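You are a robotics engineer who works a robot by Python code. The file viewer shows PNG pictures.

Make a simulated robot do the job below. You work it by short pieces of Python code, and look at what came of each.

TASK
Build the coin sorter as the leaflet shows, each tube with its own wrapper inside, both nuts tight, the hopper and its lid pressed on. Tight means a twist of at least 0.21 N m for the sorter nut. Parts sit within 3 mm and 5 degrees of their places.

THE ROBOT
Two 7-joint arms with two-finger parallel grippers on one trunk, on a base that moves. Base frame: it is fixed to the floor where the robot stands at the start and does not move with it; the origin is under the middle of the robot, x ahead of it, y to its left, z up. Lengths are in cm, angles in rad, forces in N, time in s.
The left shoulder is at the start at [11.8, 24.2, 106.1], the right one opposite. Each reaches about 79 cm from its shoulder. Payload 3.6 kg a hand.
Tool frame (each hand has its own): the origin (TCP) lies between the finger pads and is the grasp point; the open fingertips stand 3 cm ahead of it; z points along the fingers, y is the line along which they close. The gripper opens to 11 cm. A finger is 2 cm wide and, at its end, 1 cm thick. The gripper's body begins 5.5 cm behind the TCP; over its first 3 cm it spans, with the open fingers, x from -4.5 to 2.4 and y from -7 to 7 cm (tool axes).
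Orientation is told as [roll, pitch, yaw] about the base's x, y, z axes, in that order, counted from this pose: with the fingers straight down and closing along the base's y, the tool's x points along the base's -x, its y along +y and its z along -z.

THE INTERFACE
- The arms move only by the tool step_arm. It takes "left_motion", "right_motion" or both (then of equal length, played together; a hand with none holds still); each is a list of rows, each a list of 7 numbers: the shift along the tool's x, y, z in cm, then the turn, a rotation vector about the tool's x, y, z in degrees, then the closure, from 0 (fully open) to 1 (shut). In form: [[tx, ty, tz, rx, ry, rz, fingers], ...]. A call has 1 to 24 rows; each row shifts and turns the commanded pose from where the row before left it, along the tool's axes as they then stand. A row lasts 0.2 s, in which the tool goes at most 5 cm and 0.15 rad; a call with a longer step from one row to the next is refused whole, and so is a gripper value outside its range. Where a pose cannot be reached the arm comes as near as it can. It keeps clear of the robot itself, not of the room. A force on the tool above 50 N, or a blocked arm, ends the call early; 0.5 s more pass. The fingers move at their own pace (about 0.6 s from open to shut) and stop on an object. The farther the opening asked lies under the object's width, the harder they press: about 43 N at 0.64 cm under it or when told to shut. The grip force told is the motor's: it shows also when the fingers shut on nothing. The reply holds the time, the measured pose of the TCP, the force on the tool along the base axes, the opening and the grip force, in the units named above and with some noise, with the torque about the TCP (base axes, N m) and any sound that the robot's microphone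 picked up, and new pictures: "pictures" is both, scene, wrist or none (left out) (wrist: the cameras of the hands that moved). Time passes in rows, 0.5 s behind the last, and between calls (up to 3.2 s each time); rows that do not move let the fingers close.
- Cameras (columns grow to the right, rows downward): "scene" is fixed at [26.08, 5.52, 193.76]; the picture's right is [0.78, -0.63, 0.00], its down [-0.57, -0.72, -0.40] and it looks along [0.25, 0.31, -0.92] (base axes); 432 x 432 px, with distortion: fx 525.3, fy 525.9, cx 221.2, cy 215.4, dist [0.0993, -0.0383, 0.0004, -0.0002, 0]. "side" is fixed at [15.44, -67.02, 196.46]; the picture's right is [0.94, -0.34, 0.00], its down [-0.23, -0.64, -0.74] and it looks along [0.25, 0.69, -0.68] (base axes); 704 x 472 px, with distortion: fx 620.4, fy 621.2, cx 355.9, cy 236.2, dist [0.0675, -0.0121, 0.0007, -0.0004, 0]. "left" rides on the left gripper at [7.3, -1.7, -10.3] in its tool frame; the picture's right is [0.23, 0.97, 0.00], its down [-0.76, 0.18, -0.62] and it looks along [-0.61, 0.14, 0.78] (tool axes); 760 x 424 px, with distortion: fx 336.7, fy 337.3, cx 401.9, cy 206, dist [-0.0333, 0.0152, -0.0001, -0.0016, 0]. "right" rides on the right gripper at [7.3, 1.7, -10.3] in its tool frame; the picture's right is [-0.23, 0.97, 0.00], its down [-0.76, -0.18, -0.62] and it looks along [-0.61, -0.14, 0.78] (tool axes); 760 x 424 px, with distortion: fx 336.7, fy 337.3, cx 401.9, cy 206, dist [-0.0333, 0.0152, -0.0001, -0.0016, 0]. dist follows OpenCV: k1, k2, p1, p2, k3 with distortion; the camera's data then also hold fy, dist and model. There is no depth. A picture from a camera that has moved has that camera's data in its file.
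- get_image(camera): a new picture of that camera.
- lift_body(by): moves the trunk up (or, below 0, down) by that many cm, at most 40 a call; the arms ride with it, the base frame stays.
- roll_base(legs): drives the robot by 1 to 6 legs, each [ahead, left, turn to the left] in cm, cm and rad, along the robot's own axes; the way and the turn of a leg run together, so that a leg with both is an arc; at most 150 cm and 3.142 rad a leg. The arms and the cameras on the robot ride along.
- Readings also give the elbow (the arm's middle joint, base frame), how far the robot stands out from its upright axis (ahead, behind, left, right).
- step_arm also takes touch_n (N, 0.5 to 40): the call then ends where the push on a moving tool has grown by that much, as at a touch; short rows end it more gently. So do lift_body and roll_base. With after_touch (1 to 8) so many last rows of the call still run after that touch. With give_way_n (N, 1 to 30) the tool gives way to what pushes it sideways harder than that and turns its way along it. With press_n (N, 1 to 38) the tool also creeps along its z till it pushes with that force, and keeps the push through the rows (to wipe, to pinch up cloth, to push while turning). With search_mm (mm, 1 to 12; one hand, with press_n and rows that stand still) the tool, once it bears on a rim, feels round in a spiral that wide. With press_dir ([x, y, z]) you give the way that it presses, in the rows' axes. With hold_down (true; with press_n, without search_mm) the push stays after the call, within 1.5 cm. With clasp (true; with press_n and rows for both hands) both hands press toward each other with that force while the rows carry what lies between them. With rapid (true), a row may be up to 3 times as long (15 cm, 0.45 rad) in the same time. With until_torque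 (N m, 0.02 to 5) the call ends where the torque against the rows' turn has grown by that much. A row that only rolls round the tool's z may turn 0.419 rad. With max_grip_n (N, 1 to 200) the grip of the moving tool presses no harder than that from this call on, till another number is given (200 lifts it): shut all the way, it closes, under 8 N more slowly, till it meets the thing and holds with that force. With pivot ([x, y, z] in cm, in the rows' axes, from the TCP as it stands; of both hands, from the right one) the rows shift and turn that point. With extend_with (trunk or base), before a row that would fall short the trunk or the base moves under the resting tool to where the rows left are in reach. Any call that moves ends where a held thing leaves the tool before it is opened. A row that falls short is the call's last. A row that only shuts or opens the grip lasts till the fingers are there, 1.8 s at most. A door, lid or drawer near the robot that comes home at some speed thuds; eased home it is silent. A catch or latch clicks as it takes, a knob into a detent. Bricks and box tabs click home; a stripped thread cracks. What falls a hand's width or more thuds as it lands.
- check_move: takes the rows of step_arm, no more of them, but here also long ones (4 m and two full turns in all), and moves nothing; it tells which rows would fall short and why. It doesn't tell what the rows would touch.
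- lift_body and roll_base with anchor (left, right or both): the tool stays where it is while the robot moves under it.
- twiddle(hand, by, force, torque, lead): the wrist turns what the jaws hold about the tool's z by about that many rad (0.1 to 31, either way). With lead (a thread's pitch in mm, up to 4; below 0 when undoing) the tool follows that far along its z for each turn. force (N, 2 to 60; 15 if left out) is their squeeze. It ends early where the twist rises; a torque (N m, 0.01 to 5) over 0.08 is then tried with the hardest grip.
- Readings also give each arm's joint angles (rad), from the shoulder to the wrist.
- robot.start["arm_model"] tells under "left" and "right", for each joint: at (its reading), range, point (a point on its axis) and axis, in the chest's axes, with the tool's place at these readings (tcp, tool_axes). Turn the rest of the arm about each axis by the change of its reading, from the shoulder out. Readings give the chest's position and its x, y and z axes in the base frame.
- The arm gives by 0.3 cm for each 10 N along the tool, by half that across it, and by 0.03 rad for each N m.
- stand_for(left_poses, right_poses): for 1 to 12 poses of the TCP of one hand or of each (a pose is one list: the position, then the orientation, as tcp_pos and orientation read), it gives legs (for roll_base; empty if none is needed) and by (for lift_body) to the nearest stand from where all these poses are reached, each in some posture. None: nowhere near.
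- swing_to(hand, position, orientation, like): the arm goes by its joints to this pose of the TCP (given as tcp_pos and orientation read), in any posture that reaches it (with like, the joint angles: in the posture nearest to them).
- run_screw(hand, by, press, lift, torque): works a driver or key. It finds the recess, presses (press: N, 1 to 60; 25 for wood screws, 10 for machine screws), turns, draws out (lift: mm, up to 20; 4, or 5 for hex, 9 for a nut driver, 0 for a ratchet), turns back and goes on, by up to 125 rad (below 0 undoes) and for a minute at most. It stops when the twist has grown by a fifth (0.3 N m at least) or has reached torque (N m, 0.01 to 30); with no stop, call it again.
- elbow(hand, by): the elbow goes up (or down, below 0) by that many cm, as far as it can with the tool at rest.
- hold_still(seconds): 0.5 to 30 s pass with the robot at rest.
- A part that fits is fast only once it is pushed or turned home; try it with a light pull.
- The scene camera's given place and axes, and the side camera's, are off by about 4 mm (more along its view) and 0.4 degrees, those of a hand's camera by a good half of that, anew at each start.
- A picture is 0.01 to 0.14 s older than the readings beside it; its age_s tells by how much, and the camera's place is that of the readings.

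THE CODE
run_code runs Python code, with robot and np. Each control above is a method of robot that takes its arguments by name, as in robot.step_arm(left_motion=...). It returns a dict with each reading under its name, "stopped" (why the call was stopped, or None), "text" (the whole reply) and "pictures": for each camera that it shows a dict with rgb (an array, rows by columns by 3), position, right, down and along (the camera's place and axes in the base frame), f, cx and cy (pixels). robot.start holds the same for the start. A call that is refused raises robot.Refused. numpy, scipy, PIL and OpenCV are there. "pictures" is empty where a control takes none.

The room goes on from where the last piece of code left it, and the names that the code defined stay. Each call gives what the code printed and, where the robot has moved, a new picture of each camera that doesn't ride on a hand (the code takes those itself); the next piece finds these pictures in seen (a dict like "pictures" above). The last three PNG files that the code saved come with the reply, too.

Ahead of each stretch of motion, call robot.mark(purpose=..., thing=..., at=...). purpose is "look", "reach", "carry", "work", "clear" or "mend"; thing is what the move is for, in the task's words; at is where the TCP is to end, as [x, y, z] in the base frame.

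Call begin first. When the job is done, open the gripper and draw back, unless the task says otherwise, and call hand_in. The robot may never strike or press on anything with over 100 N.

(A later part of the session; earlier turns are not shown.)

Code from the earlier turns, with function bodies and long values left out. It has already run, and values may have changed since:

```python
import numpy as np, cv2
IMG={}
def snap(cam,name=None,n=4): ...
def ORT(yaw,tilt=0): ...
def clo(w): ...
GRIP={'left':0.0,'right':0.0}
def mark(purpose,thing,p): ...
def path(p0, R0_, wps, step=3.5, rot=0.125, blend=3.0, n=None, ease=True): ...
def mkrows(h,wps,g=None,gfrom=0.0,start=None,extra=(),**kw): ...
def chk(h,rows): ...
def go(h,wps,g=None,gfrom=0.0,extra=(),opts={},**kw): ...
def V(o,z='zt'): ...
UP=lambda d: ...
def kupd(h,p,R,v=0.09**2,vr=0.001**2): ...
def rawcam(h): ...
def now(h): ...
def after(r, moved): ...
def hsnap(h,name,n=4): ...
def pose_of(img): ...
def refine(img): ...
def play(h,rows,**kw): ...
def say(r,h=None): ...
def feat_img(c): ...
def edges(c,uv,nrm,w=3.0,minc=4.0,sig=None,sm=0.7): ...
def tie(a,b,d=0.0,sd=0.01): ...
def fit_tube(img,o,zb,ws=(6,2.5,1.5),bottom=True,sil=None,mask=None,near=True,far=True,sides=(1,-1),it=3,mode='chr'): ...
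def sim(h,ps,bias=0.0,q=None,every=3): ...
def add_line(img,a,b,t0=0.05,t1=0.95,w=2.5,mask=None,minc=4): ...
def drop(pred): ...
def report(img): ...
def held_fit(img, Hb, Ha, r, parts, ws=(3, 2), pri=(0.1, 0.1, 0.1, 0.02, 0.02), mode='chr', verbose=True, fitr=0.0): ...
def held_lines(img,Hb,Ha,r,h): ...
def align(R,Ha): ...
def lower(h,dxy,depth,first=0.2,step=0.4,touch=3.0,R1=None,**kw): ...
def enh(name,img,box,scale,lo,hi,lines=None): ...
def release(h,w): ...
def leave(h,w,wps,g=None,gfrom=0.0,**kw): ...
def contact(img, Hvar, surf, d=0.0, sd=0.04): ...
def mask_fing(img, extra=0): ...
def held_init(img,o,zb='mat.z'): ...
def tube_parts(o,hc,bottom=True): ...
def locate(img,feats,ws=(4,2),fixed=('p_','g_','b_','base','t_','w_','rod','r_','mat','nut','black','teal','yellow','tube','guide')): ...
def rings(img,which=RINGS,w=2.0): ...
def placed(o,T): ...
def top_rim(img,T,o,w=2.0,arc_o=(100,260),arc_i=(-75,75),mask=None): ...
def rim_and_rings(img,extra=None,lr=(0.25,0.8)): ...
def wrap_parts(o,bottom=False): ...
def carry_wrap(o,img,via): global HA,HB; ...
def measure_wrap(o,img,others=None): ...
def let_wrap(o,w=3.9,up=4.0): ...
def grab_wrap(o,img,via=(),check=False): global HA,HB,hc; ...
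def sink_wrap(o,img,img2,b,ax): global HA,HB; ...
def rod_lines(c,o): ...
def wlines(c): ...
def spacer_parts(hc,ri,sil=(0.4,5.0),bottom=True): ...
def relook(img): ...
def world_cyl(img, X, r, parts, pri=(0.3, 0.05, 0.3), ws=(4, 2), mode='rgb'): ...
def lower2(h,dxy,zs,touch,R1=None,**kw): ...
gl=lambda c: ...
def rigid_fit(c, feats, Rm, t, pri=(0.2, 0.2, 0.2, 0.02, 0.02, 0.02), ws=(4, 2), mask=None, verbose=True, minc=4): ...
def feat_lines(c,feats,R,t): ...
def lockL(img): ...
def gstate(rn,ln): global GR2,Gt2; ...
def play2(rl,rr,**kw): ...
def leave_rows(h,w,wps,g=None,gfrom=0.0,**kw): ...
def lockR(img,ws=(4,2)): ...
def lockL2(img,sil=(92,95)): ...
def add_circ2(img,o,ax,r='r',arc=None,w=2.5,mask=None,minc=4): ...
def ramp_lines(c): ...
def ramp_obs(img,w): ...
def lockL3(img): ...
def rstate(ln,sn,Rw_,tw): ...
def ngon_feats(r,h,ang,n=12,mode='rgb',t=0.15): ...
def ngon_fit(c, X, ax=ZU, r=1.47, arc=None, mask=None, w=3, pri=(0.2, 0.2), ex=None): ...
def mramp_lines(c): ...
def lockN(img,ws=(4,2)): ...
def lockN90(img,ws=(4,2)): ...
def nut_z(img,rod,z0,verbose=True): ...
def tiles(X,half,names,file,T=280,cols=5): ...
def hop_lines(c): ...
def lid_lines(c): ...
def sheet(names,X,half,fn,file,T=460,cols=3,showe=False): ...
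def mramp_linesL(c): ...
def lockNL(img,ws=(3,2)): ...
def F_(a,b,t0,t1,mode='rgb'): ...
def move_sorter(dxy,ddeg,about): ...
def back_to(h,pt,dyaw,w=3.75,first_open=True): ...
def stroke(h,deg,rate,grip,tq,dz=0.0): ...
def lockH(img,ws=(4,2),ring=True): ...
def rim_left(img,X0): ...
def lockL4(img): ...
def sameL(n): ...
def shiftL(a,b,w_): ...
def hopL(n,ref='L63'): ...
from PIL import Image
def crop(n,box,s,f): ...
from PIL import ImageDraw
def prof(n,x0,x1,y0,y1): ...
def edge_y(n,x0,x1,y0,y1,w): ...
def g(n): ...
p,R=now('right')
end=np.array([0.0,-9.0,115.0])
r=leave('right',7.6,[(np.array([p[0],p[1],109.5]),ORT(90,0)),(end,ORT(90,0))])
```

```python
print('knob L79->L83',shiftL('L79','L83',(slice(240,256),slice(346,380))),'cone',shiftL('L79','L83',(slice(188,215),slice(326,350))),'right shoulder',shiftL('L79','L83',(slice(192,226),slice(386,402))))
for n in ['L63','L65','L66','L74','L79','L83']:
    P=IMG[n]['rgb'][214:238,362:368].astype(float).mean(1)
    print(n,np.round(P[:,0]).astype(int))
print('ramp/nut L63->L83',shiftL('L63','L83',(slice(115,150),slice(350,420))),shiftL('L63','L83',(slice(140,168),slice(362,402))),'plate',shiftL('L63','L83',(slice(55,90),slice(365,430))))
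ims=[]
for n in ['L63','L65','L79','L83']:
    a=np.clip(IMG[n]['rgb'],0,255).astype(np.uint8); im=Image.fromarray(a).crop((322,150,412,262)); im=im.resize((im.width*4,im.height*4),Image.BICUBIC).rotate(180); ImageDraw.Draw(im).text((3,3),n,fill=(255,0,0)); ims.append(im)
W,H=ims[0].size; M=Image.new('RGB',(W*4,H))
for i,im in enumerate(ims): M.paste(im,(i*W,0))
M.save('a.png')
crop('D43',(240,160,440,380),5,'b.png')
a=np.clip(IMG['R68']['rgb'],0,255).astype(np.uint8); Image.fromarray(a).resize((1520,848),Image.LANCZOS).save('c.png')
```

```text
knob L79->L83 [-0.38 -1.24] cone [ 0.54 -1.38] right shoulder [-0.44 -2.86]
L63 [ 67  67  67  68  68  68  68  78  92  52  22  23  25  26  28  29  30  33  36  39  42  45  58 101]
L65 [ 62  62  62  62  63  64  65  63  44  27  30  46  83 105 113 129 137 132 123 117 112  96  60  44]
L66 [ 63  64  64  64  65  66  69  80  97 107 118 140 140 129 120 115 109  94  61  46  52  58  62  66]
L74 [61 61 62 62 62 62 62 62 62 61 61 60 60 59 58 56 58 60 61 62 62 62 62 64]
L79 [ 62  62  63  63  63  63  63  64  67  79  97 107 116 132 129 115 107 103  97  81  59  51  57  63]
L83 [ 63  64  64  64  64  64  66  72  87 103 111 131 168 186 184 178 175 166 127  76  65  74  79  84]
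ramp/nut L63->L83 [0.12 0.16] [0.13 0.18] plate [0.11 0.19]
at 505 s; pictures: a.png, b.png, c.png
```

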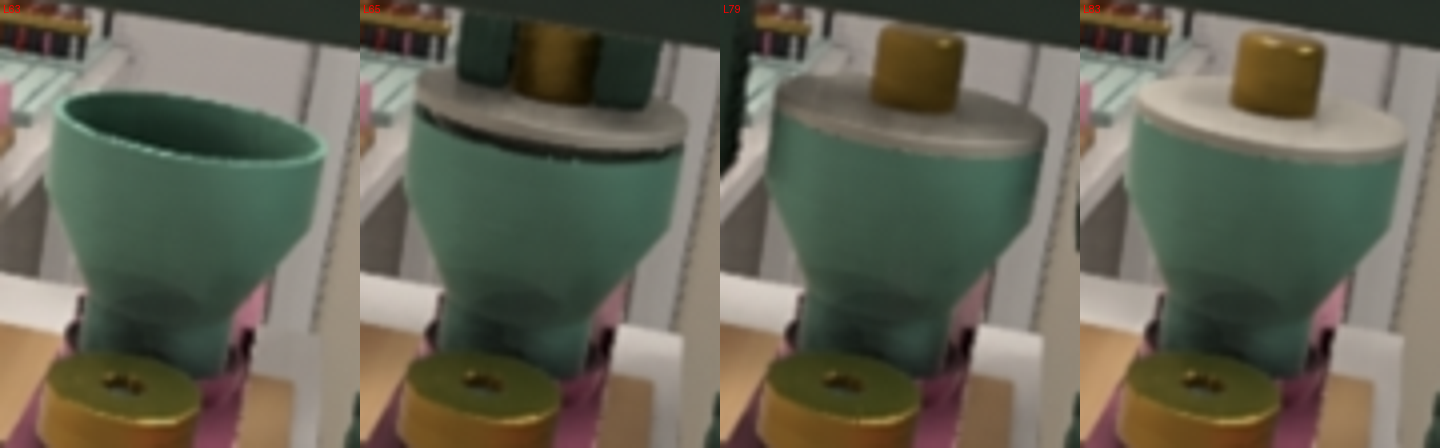

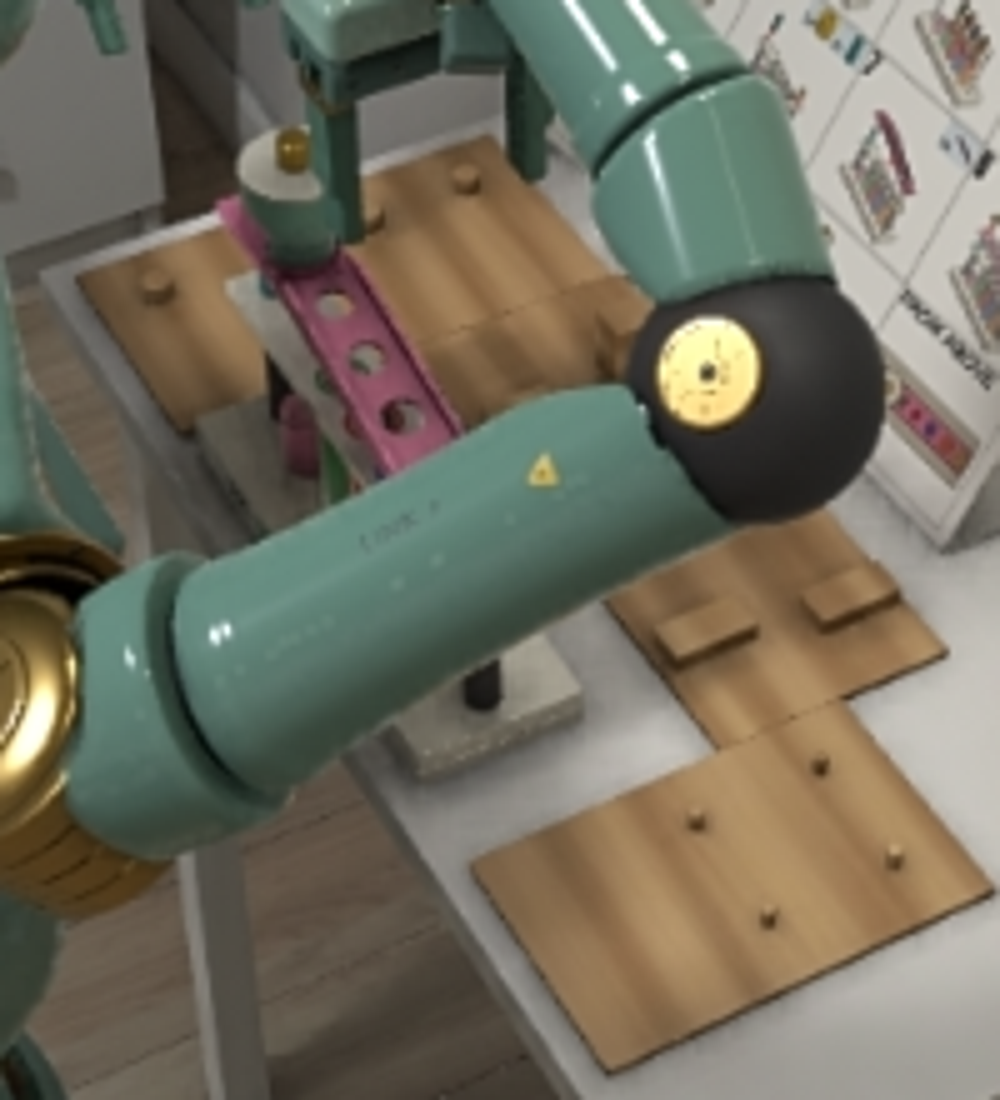

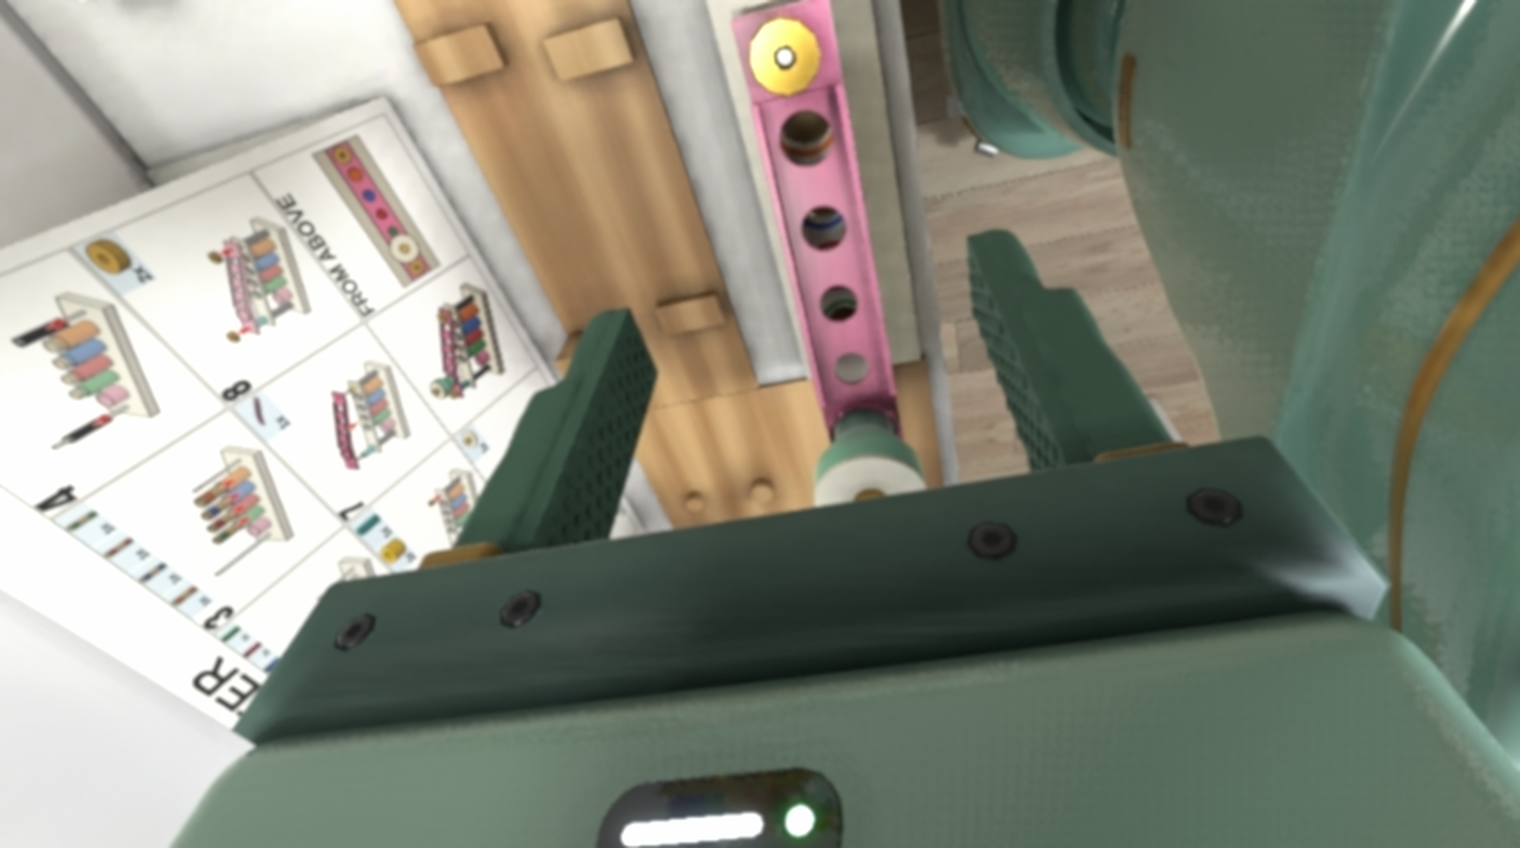

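Request:
hand_in()

```text
Handed in.
```

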